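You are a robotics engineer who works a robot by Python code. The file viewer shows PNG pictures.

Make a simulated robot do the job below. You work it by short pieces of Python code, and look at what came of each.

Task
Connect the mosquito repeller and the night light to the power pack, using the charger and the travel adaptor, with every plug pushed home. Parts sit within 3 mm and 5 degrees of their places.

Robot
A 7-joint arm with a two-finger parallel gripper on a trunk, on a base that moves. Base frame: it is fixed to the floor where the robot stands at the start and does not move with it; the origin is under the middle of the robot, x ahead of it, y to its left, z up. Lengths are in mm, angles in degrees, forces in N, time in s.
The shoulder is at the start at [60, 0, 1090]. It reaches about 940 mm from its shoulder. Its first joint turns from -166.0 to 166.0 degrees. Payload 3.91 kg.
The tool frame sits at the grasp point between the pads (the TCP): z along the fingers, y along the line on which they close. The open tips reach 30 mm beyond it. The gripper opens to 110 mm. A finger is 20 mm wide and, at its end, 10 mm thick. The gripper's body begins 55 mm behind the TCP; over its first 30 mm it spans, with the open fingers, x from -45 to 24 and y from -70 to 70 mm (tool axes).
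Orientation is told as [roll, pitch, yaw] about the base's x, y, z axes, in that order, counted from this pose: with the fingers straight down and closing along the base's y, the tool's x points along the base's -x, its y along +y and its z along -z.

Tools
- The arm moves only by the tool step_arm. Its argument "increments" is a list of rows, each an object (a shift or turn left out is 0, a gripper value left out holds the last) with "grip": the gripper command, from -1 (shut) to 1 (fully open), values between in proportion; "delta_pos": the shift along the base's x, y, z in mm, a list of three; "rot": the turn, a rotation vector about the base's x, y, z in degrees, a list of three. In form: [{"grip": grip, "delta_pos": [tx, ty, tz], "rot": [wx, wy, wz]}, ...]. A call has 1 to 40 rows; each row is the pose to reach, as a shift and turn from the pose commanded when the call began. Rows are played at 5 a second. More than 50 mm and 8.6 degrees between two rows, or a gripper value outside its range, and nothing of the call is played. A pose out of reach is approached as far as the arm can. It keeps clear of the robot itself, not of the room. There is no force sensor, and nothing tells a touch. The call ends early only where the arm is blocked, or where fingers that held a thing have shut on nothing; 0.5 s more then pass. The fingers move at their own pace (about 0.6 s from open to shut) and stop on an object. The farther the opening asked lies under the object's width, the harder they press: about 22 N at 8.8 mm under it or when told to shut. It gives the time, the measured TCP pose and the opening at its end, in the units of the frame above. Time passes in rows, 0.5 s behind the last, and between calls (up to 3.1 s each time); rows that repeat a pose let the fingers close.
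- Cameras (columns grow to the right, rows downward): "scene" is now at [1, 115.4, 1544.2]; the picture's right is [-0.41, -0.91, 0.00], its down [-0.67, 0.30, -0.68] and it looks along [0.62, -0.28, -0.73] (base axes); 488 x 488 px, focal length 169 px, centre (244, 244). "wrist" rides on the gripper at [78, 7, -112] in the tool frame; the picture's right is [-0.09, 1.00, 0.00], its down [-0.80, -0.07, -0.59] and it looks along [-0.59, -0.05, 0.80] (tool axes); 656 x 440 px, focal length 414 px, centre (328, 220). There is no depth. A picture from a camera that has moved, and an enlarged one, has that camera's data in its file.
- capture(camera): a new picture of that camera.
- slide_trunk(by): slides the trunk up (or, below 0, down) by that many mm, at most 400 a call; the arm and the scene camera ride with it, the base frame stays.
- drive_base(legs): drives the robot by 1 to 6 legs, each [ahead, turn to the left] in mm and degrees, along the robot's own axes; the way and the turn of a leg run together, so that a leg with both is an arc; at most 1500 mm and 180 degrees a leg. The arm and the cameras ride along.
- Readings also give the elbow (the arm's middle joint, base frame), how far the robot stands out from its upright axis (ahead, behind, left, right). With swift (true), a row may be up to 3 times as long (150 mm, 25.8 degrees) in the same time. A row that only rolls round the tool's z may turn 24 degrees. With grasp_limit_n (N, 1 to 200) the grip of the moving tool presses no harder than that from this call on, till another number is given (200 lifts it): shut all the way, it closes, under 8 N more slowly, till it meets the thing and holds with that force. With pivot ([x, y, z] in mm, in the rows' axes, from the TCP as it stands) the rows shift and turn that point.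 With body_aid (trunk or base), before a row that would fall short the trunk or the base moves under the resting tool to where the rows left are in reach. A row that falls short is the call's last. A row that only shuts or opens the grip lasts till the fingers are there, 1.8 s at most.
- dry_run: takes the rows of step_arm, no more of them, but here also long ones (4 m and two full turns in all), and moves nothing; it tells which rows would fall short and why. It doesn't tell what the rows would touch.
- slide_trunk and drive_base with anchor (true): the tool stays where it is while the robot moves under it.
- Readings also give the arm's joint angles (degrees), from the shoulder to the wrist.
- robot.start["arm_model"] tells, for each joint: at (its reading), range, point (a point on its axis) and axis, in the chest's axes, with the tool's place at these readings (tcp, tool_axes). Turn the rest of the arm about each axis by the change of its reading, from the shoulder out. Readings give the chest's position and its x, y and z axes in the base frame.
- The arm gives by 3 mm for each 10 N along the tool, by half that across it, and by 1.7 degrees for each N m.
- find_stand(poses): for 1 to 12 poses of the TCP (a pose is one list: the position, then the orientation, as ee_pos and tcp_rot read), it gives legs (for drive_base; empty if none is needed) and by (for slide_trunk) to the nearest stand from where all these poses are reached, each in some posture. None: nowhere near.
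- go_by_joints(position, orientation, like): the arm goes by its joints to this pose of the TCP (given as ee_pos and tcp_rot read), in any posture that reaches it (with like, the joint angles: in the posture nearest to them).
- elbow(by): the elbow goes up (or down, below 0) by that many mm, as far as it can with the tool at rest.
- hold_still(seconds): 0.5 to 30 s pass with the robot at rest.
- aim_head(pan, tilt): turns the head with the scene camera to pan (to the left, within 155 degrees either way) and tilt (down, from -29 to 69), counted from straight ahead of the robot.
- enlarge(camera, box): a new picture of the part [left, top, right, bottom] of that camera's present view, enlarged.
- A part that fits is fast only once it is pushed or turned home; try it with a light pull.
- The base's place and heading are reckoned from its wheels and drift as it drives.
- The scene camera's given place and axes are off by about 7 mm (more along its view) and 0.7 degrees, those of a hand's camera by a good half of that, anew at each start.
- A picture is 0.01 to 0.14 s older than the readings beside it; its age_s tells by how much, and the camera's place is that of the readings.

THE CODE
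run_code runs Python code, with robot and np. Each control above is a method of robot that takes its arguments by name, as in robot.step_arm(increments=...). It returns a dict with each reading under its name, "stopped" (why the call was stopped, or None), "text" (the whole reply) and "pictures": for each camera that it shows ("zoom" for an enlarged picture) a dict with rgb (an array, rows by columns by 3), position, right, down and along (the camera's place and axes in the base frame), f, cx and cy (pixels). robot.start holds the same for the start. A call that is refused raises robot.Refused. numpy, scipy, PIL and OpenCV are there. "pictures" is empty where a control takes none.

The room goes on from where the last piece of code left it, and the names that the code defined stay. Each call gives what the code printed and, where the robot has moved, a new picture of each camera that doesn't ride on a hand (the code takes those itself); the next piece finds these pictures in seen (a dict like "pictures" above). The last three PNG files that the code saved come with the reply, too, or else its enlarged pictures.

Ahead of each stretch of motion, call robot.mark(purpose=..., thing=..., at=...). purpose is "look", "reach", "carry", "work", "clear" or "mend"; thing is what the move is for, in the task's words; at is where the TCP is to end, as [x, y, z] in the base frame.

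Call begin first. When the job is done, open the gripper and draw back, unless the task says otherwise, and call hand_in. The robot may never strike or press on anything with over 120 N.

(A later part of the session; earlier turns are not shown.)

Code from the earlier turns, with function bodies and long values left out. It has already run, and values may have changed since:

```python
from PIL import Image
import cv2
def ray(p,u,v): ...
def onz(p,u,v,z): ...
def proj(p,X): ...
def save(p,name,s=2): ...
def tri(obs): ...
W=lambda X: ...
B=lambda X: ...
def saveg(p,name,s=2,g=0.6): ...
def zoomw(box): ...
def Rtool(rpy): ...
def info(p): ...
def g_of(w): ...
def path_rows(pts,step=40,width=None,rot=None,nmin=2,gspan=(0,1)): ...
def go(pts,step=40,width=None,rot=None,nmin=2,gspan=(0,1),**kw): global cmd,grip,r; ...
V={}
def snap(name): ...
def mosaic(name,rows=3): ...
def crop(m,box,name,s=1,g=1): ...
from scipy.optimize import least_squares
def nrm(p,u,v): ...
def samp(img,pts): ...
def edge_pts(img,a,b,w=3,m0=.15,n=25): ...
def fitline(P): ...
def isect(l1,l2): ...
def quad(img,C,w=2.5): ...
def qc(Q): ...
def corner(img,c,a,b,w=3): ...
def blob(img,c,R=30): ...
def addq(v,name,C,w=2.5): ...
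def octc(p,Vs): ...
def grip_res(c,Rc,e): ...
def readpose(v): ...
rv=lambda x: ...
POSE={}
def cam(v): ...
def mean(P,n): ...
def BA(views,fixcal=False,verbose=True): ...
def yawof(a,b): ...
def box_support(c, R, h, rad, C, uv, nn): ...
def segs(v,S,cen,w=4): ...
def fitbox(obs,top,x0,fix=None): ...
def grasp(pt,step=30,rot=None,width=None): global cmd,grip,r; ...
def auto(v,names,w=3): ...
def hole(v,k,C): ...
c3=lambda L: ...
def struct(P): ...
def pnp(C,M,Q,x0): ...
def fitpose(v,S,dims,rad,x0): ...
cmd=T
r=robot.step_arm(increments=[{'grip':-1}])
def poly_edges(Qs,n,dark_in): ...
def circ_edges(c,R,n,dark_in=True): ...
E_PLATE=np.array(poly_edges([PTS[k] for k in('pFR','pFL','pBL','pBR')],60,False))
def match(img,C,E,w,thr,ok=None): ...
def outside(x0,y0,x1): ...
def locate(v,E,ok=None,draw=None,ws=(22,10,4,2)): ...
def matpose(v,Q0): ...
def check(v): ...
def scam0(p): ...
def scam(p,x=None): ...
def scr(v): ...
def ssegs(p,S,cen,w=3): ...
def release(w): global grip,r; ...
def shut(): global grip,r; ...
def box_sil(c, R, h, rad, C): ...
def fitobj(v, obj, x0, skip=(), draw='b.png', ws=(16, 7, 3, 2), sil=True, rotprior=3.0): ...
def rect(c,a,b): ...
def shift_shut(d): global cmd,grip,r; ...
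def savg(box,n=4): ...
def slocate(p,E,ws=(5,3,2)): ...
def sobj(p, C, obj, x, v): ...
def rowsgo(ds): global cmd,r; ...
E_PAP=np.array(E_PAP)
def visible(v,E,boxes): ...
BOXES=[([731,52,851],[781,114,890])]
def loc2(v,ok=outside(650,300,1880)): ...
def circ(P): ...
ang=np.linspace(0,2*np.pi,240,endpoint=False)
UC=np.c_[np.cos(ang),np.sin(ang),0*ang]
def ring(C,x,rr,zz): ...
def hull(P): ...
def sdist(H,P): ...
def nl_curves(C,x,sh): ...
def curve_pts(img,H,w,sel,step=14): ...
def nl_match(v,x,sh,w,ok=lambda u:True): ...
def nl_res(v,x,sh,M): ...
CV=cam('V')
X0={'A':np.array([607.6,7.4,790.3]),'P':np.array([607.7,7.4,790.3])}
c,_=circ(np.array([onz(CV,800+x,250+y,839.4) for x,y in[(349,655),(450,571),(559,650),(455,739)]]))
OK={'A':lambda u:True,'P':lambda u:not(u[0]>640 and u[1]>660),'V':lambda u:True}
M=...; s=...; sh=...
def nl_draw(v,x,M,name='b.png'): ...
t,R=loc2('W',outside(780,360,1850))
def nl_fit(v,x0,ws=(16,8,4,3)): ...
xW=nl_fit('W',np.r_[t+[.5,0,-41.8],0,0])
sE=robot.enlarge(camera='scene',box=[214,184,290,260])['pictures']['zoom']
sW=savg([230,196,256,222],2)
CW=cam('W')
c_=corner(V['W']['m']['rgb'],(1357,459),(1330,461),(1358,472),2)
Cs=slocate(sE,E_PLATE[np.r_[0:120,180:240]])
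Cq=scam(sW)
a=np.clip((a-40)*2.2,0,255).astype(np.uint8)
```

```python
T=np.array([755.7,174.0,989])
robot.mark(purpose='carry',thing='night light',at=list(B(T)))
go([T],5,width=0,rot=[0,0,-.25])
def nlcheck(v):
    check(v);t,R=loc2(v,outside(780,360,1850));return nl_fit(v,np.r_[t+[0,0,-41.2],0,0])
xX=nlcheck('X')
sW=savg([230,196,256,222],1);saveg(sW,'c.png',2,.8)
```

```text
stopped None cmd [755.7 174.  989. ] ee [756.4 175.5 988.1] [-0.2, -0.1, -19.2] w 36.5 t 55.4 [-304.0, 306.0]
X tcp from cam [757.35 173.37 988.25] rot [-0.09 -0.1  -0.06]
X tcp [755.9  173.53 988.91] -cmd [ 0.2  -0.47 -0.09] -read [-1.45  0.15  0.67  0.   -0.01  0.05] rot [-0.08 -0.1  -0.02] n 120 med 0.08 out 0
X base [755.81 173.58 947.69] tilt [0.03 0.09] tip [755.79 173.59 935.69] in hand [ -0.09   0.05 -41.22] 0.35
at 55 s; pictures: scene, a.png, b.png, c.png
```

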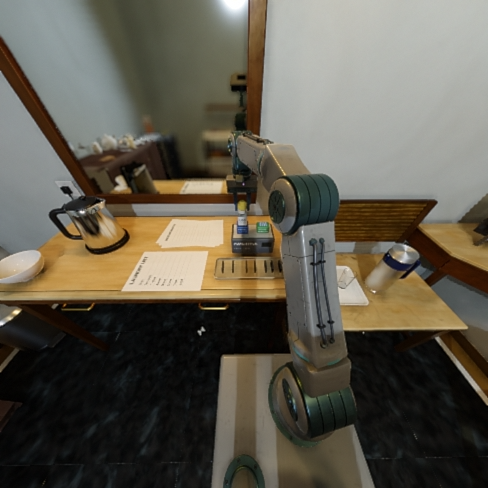

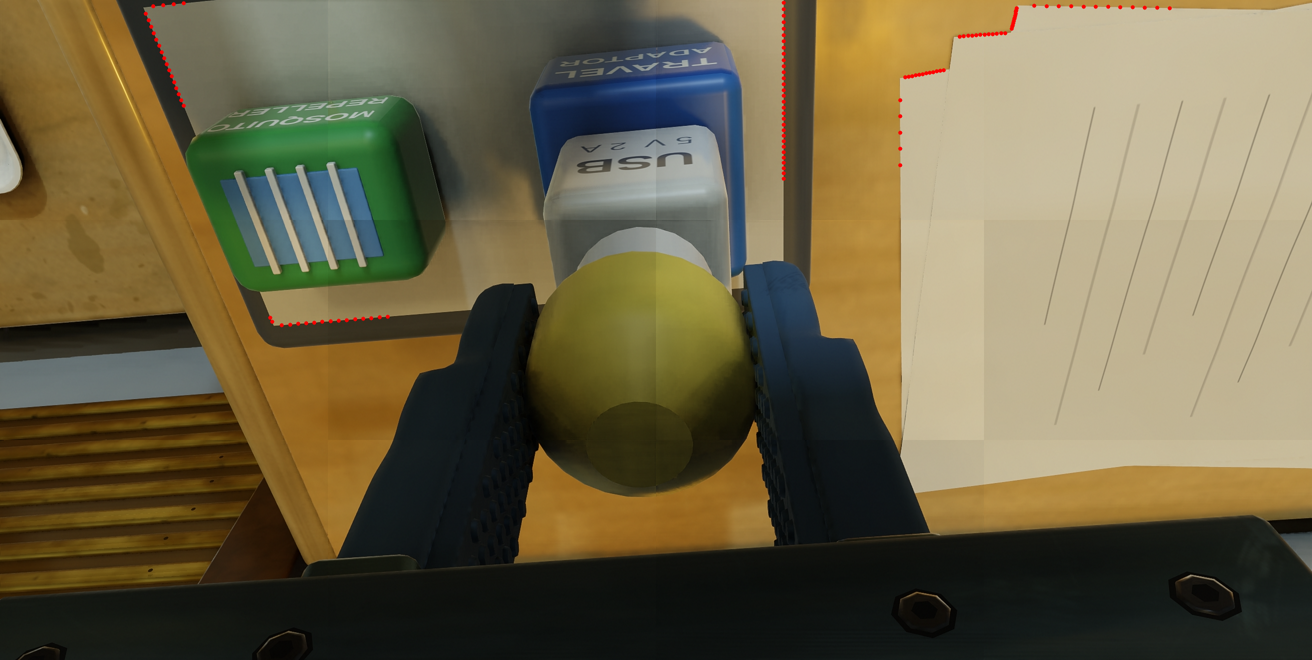

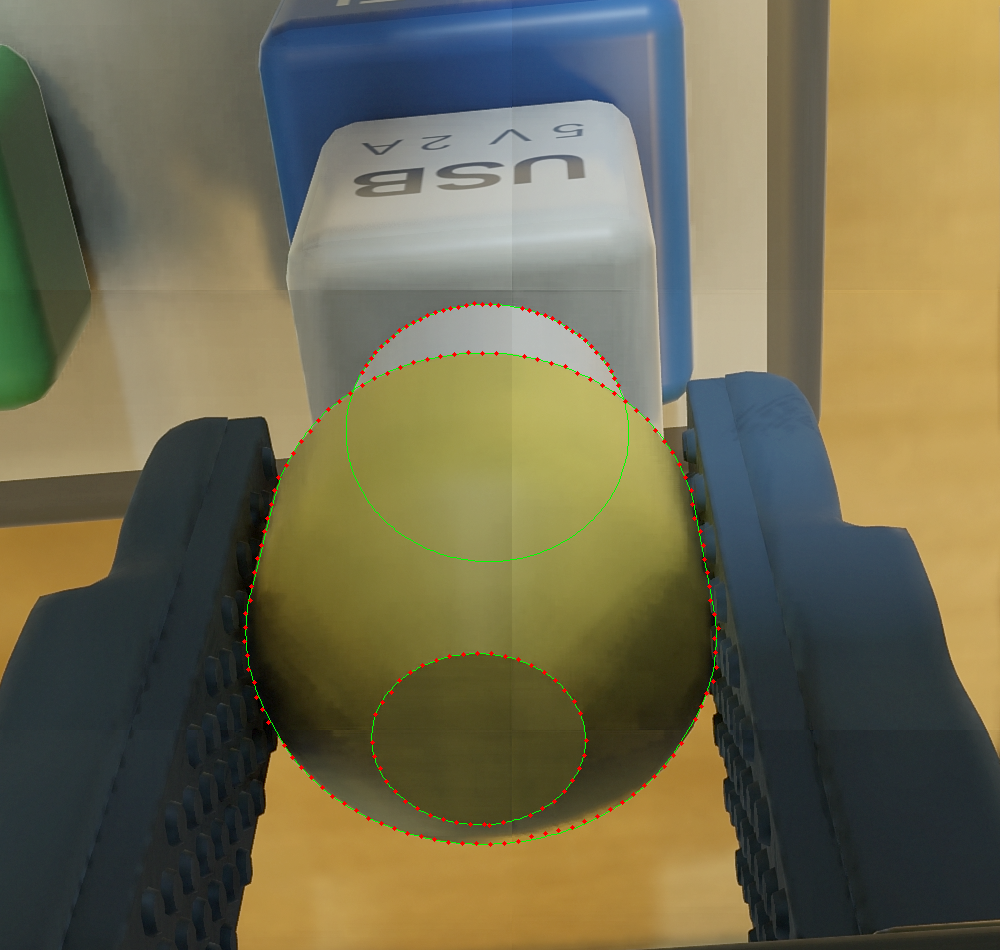

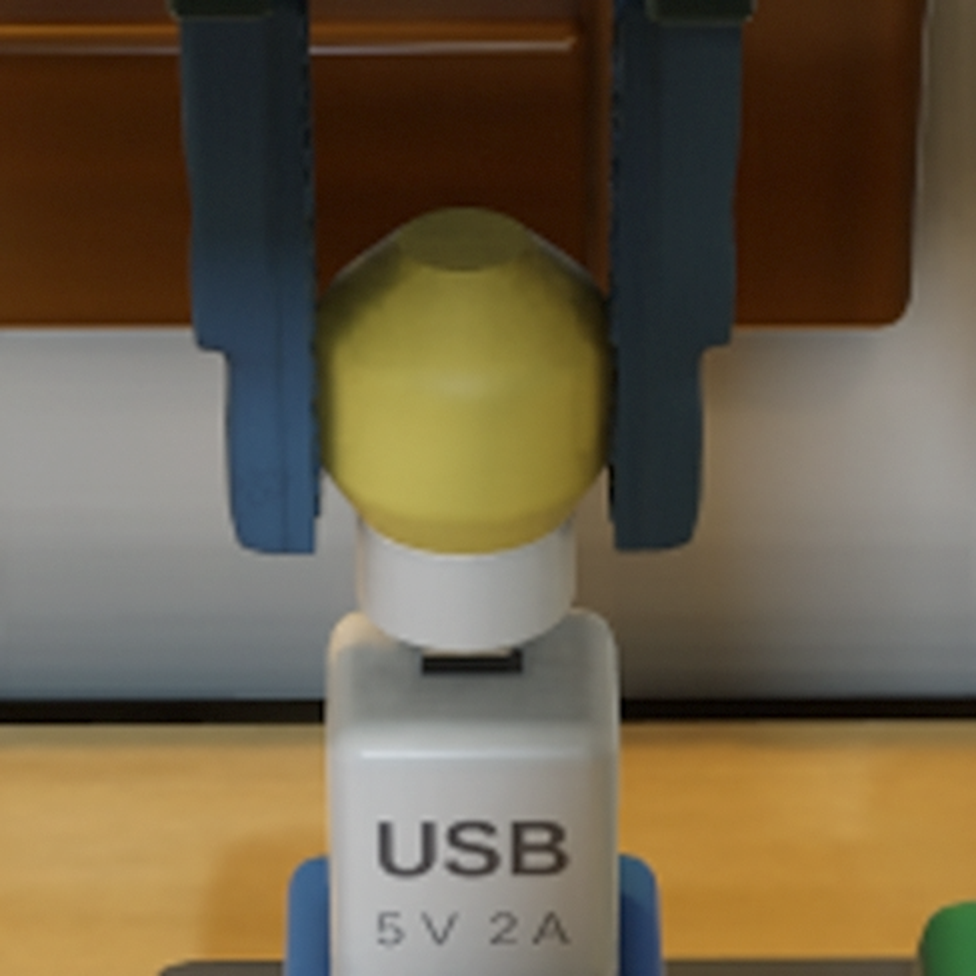

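```python
robot.mark(purpose='work',thing='night light',at=list(B(cmd+[0,-.9,-10.7])))
rowsgo(np.array([[0,-.9,-.6],[0,-.9,-1.8],[0,-.9,-4.2],[0,-.9,-7.5]]))
xY=nlcheck('Y')
sW=savg([230,196,256,222],1);saveg(sW,'c.png',2,.8)
```

```text
stopped None cmd [755.7 173.1 981.5] ee [756.7 172.8 983.7] [-0.2, -0.3, -19.3] w 36.5 t 56.4 [-11.0, 29.5, 7.1, 64.2, -3.7, 86.3, 17.4]
Y tcp from cam [756.19 172.27 983.17] rot [-0.07 -0.27 -0.04]
Y tcp [755.7  172.46 984.02] -cmd [-0.   -0.64  2.52] -read [-0.49  0.19  0.84  0.02 -0.01  0.02] rot [-0.05 -0.28 -0.02] n 121 med 0.08 out 0
Y base [755.75 172.53 942.78] tilt [ 0.07 -0.09] tip [755.77 172.55 930.78] in hand [  0.05   0.08 -41.24] 0.37
at 56 s; pictures: scene, a.png, b.png, c.png
```

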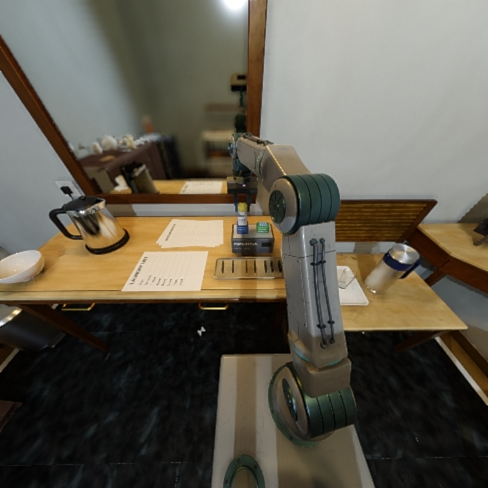

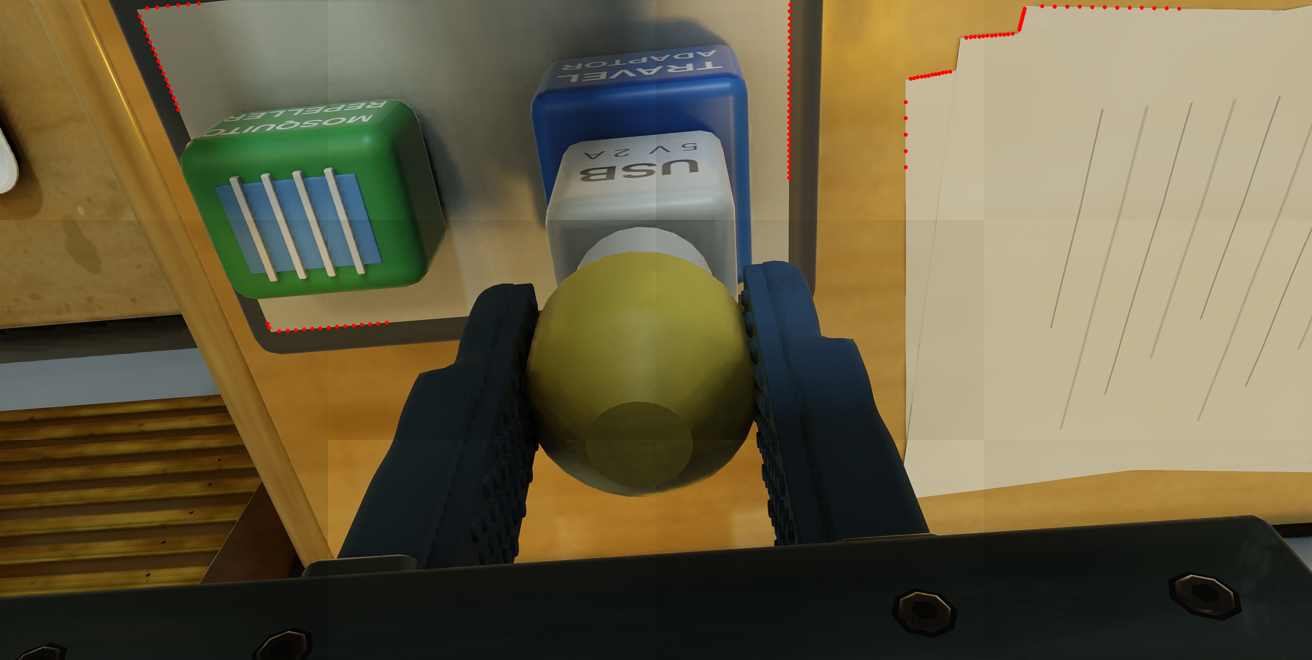

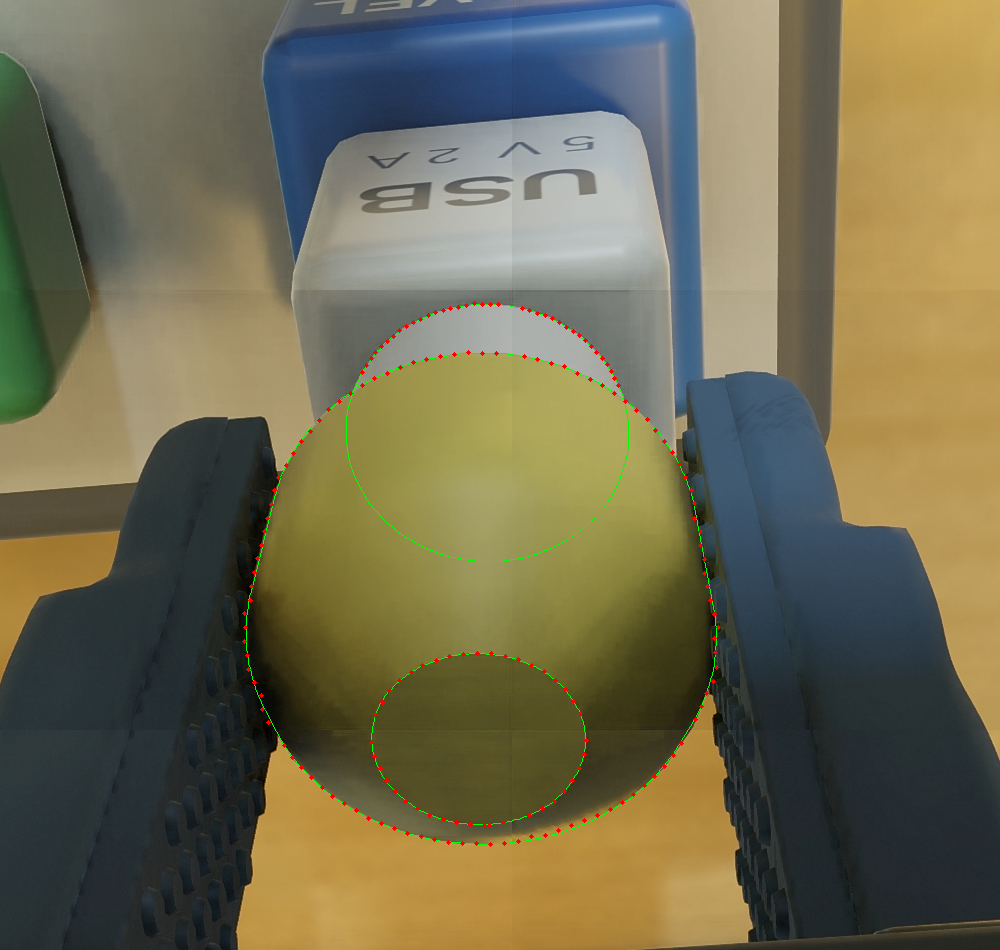

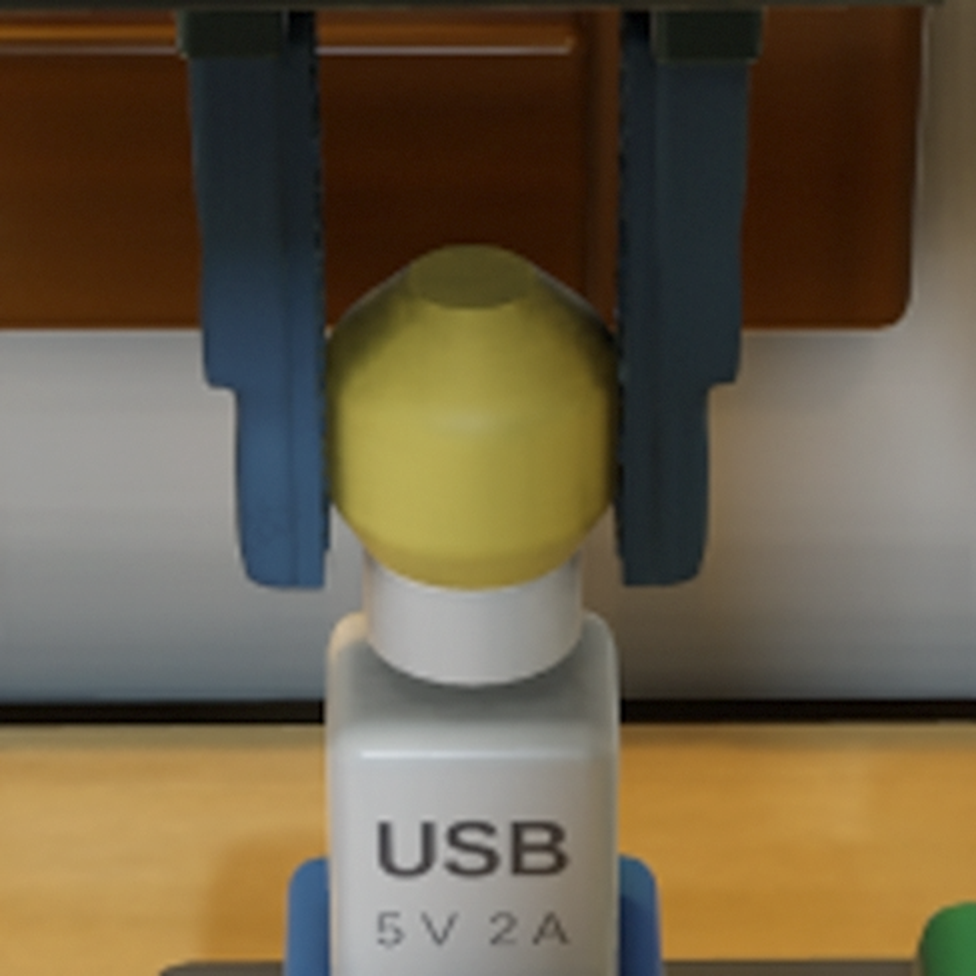

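```python
T=np.array([cmd[0],cmd[1]+.2,970])
robot.mark(purpose='work',thing='night light',at=list(B(T+[0,0,8])))
go([T],4,width=0)
xZ=nlcheck('Z')
sW=savg([230,196,256,222],1);saveg(sW,'c.png',2,.8)
```

```text
stopped None cmd [755.7 173.3 970. ] ee [756.3 174.  977.2] [-0.2, -0.4, -19.5] w 36.5 t 57.5 [-304.0, 306.0]
Z tcp from cam [756.31 173.72 977.21] rot [-0.16 -0.43 -0.13]
Z tcp [755.67 173.15 977.91] -cmd [-0.03 -0.15  7.91] -read [-0.64 -0.57  0.7   0.01 -0.04  0.04] rot [-0.15 -0.47 -0.09] n 123 med 0.06 out 0
Z base [755.83 173.14 936.7 ] tilt [-0.02 -0.23] tip [755.88 173.14 924.7 ] in hand [  0.17  -0.   -41.21] 0.39
at 58 s; pictures: scene, a.png, b.png, c.png
```

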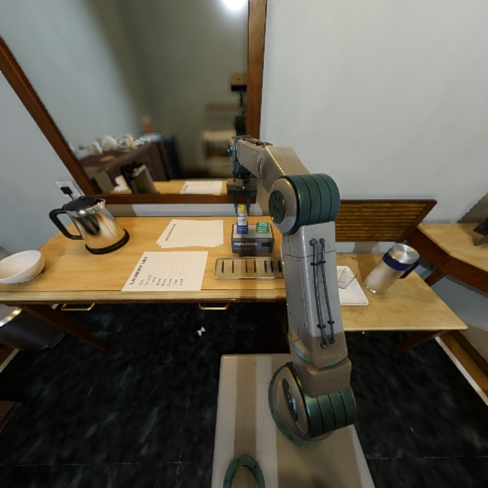

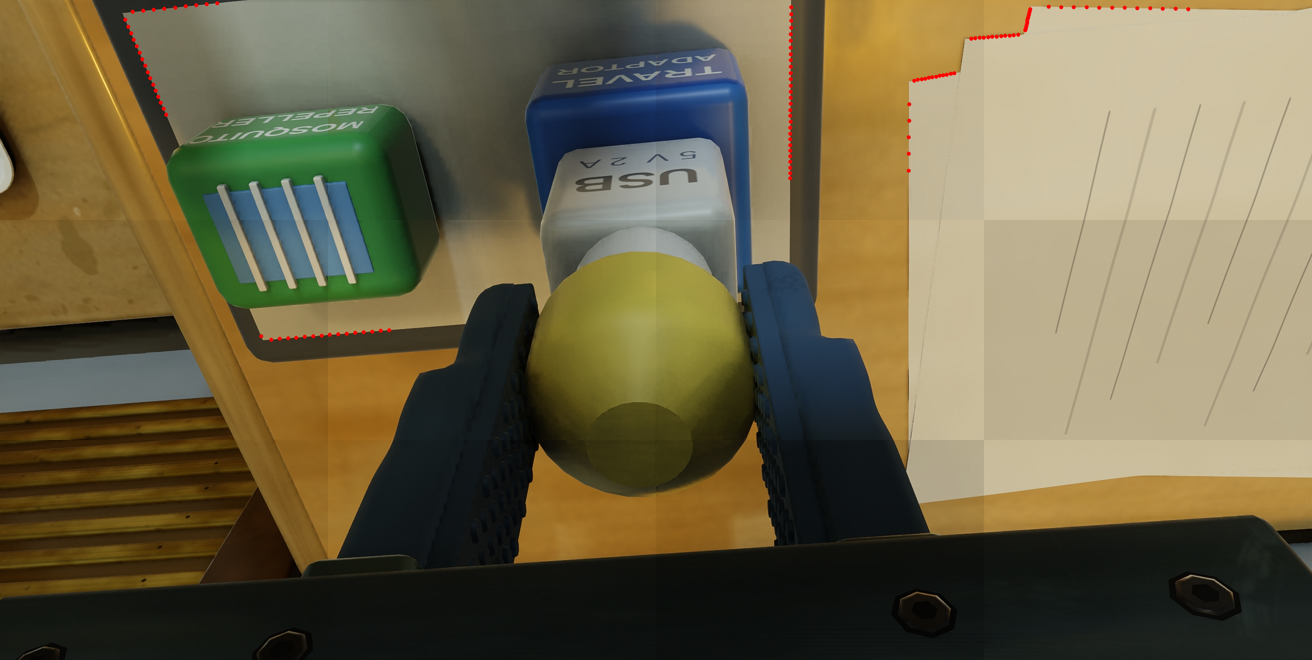

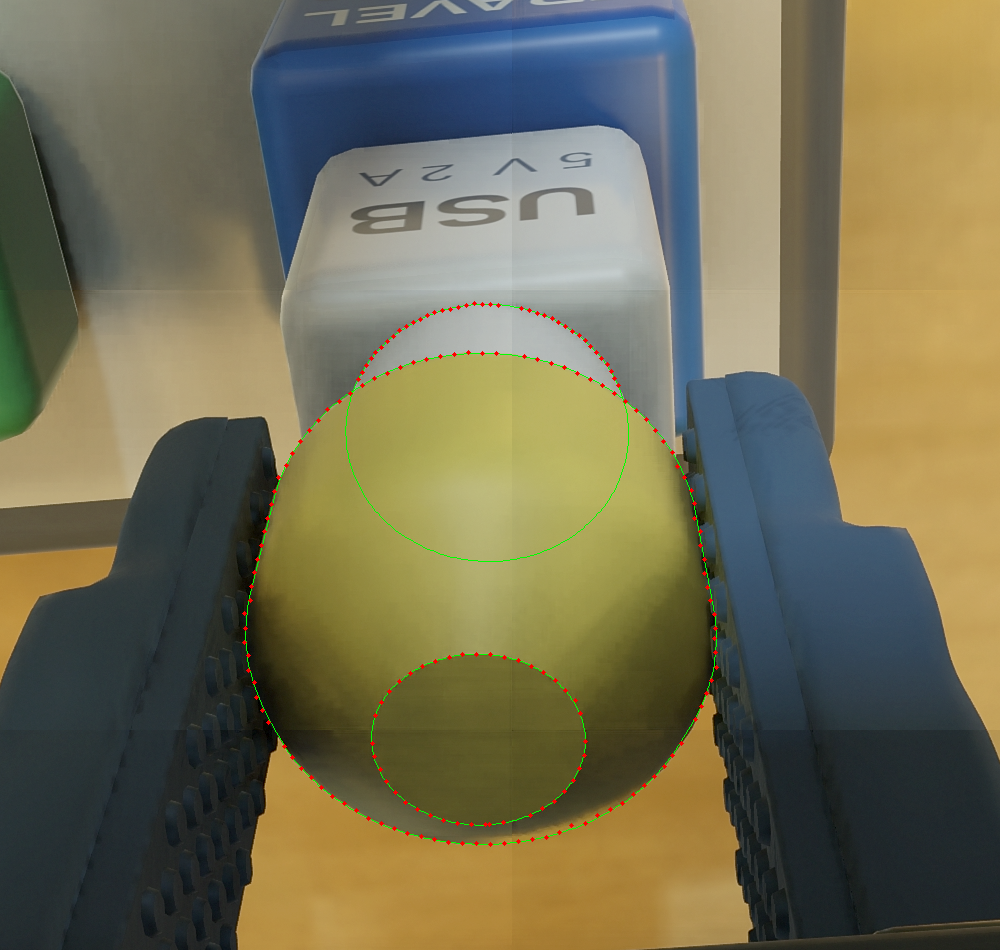

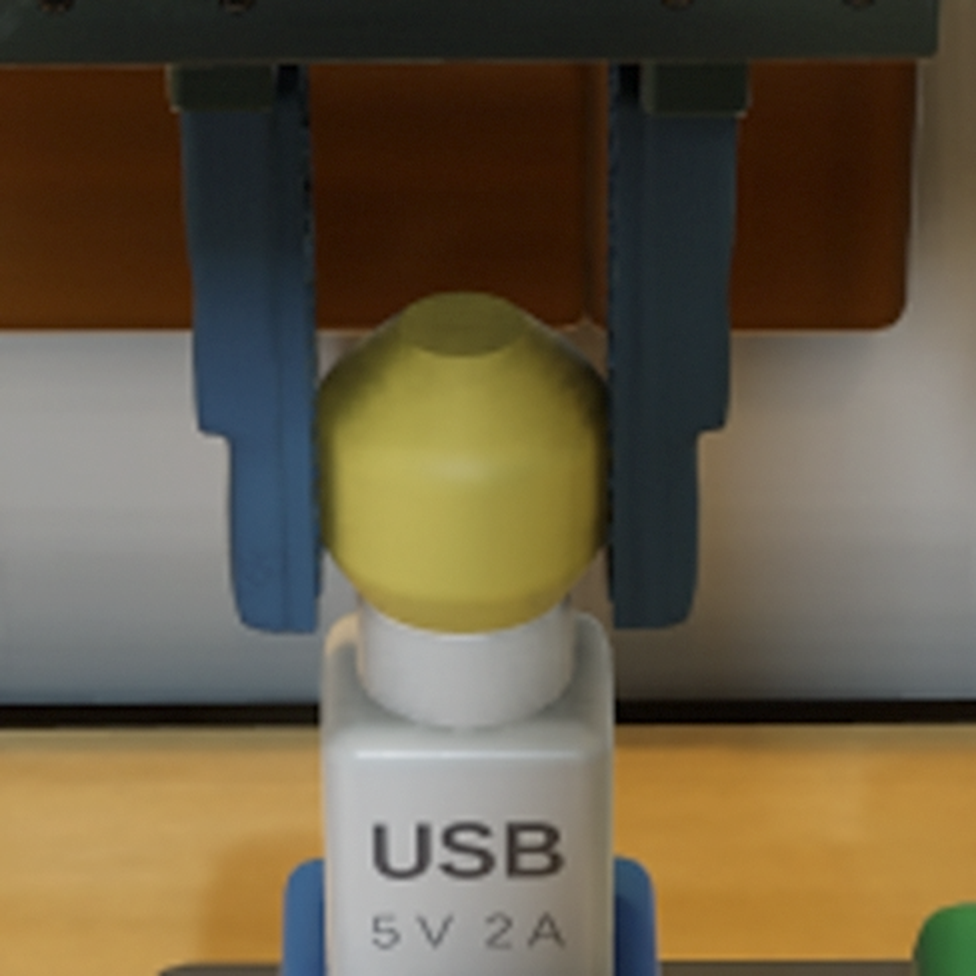

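```python
T=np.array([cmd[0],cmd[1],979.2])
robot.mark(purpose='work',thing='night light',at=list(B(T)))
go([T],5,width=0)
xZ2=nlcheck('Z2')
x,_=matpose('Z2',[(408,392),(691,364),(745,543),(484,567)])
```

```text
stopped None cmd [755.7 173.3 979.2] ee [756.7 174.  977.2] [-0.1, -0.1, -19.2] w 36.5 t 58.4 [-304.0, 306.0]
Z2 tcp from cam [756.18 173.28 976.57] rot [-0.18 -0.11 -0.07]
Z2 tcp [756.05 173.06 977.92] -cmd [ 0.35 -0.24 -1.28] -read [-0.13 -0.23  1.34  0.06 -0.02  0.04] rot [-0.12 -0.14 -0.03] n 124 med 0.08 out 0
Z2 base [755.98 173.08 936.71] tilt [0.01 0.09] tip [755.96 173.08 924.71] in hand [-7.000e-02  2.000e-02 -4.121e+01] 0.37
pnp [7.5591e+02 8.2880e+01 8.8709e+02 2.4000e-01 2.3000e-01 1.0000e-02] 0.22
  in hand [ -0.14 -90.18 -90.82]
at 58 s; pictures: scene, a.png, b.png
```

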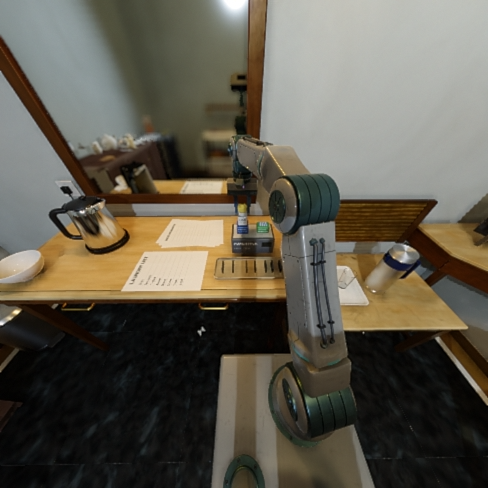

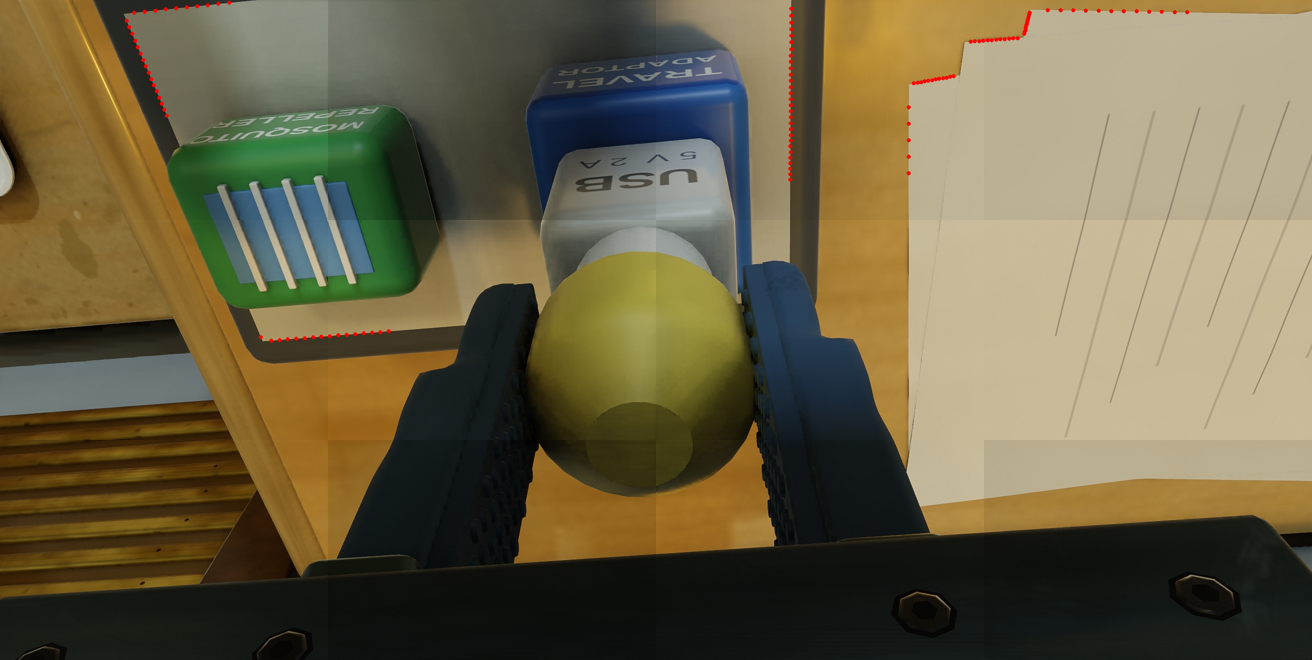

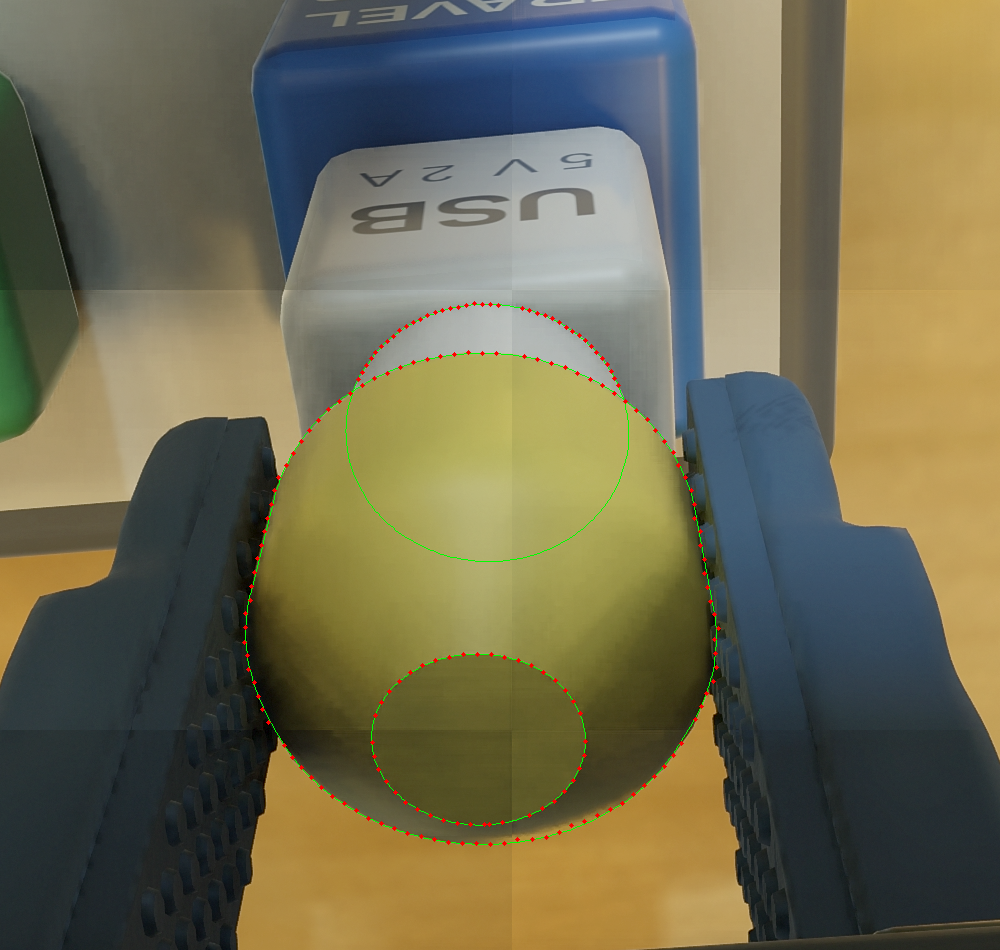

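```python
robot.mark(purpose='clear',thing='night light',at=list(B([620,160,1090])))
release(76)
go([[745,173.3,1030],[620,160,1090]],45,width=110)
check('END')
sE=robot.enlarge(camera='scene',box=[200,185,305,290])['pictures']['zoom'];saveg(sE,'c.png',2,.85)
t,R=locate('END',visible('END',np.r_[E_PLATE,E_PAP],BOXES+[([733,150,935],[779,196,990])]),outside(500,480,2300))
x=nl_fit('END',xZ2)
```

```text
None 76.1
stopped None cmd [ 620.  160. 1090.] ee [ 620.4  159.3 1088.4] [0.0, -0.1, -19.3] w 109.9 t 60.9 [-304.0, 306.0]
END tcp from cam [ 619.72  158.04 1087.2 ] rot [-0.07 -0.13  0.03]
numpy/_core/fromnumeric.py:3860: RuntimeWarning: Mean of empty slice.
  return _methods._mean(a, axis=axis, dtype=dtype,
numpy/_core/_methods.py:144: RuntimeWarning: invalid value encountered in scalar divide
  ret = ret.dtype.type(ret / rcount)
END tcp [ 619.71  158.04 1087.19] -cmd [-0.29 -1.96 -2.81] -read [0. 0. 0. 0. 0. 0.] rot [-0.07 -0.13  0.03] n 0 med nan out 0
END base [756.94 173.38 935.94] tilt [ 0.02 -1.03] tip [757.16 173.39 923.94] in hand [ 137.23   15.35 -151.26] 0.49
at 61 s; pictures: scene, a.png, c.png, b.png
```

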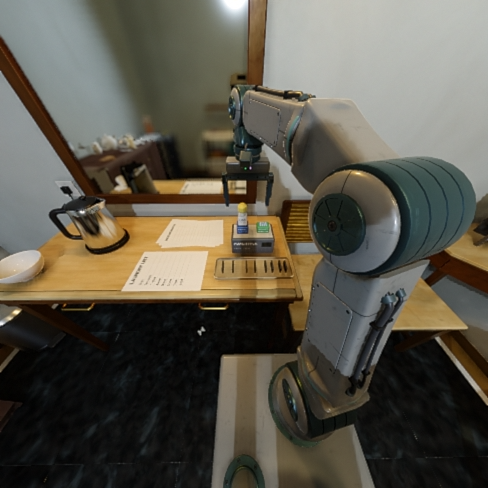

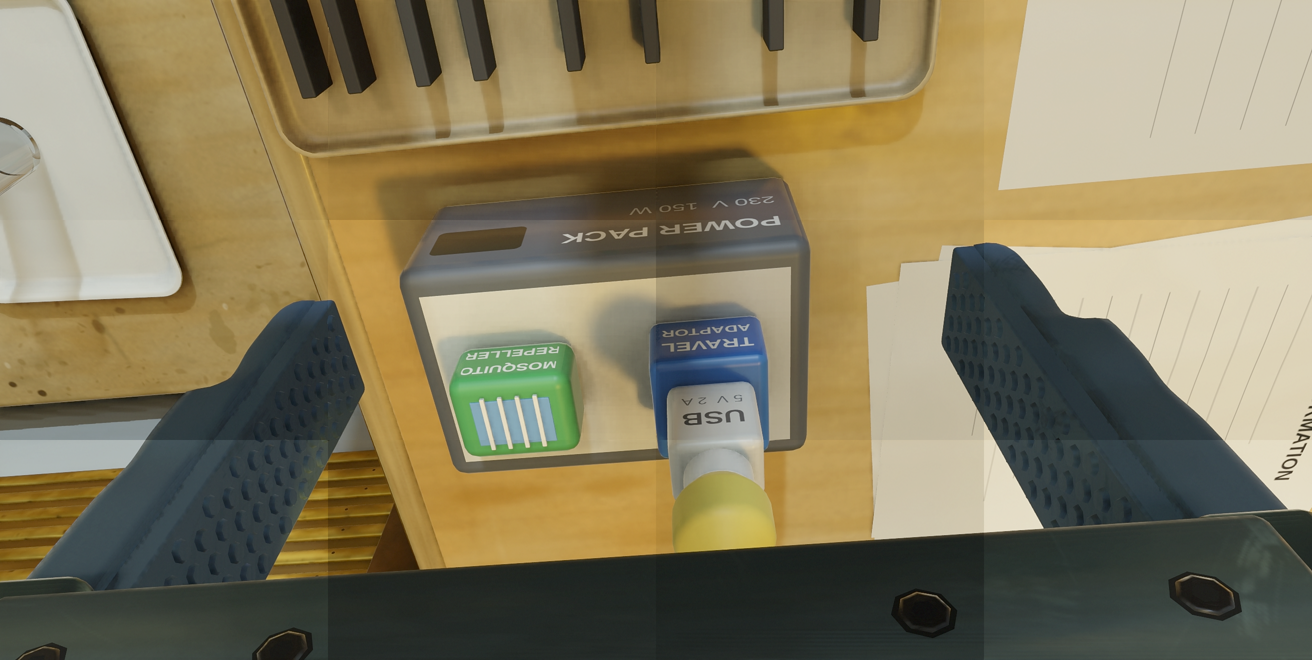

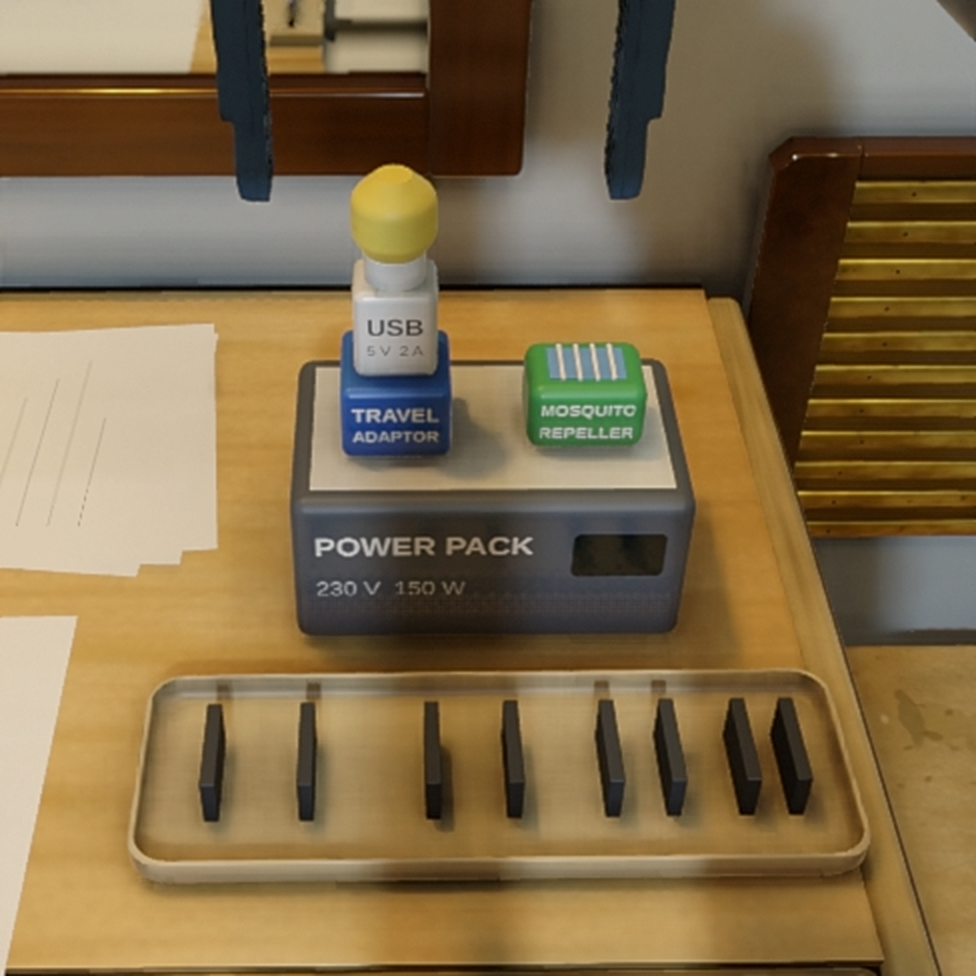

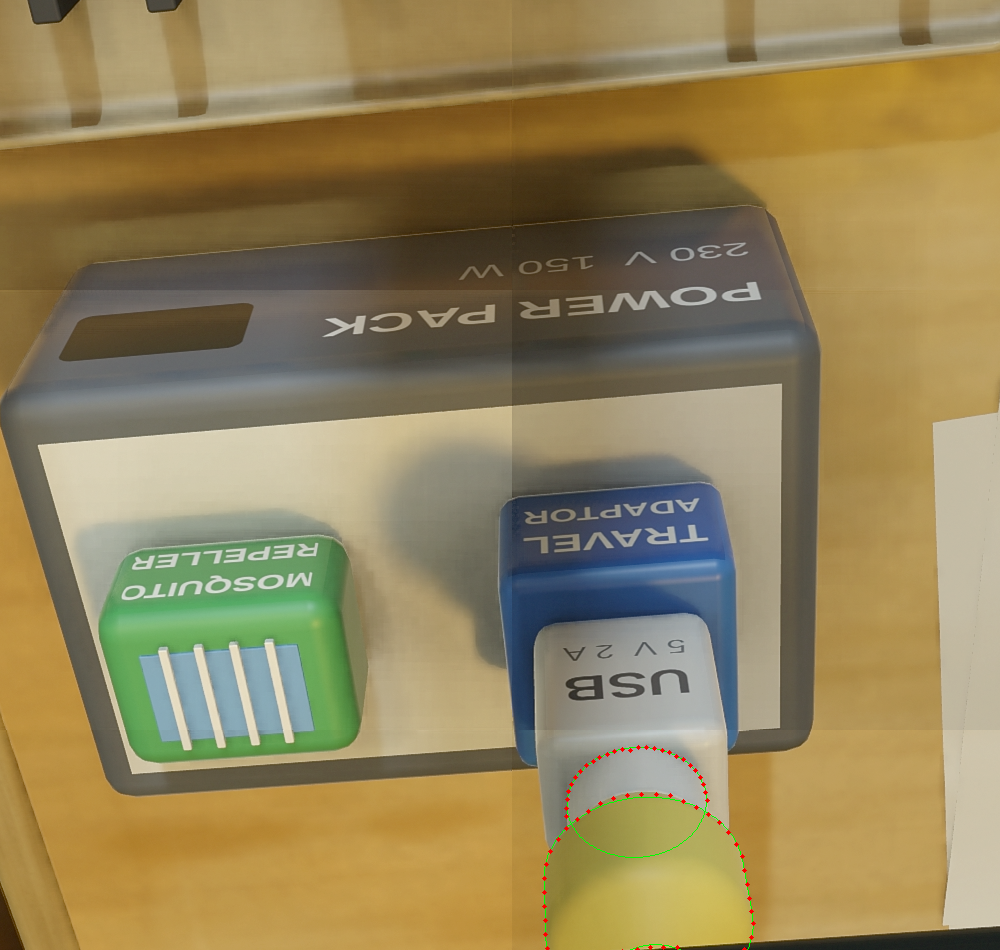

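Request:
hand_in()

```text
Handed in.
```

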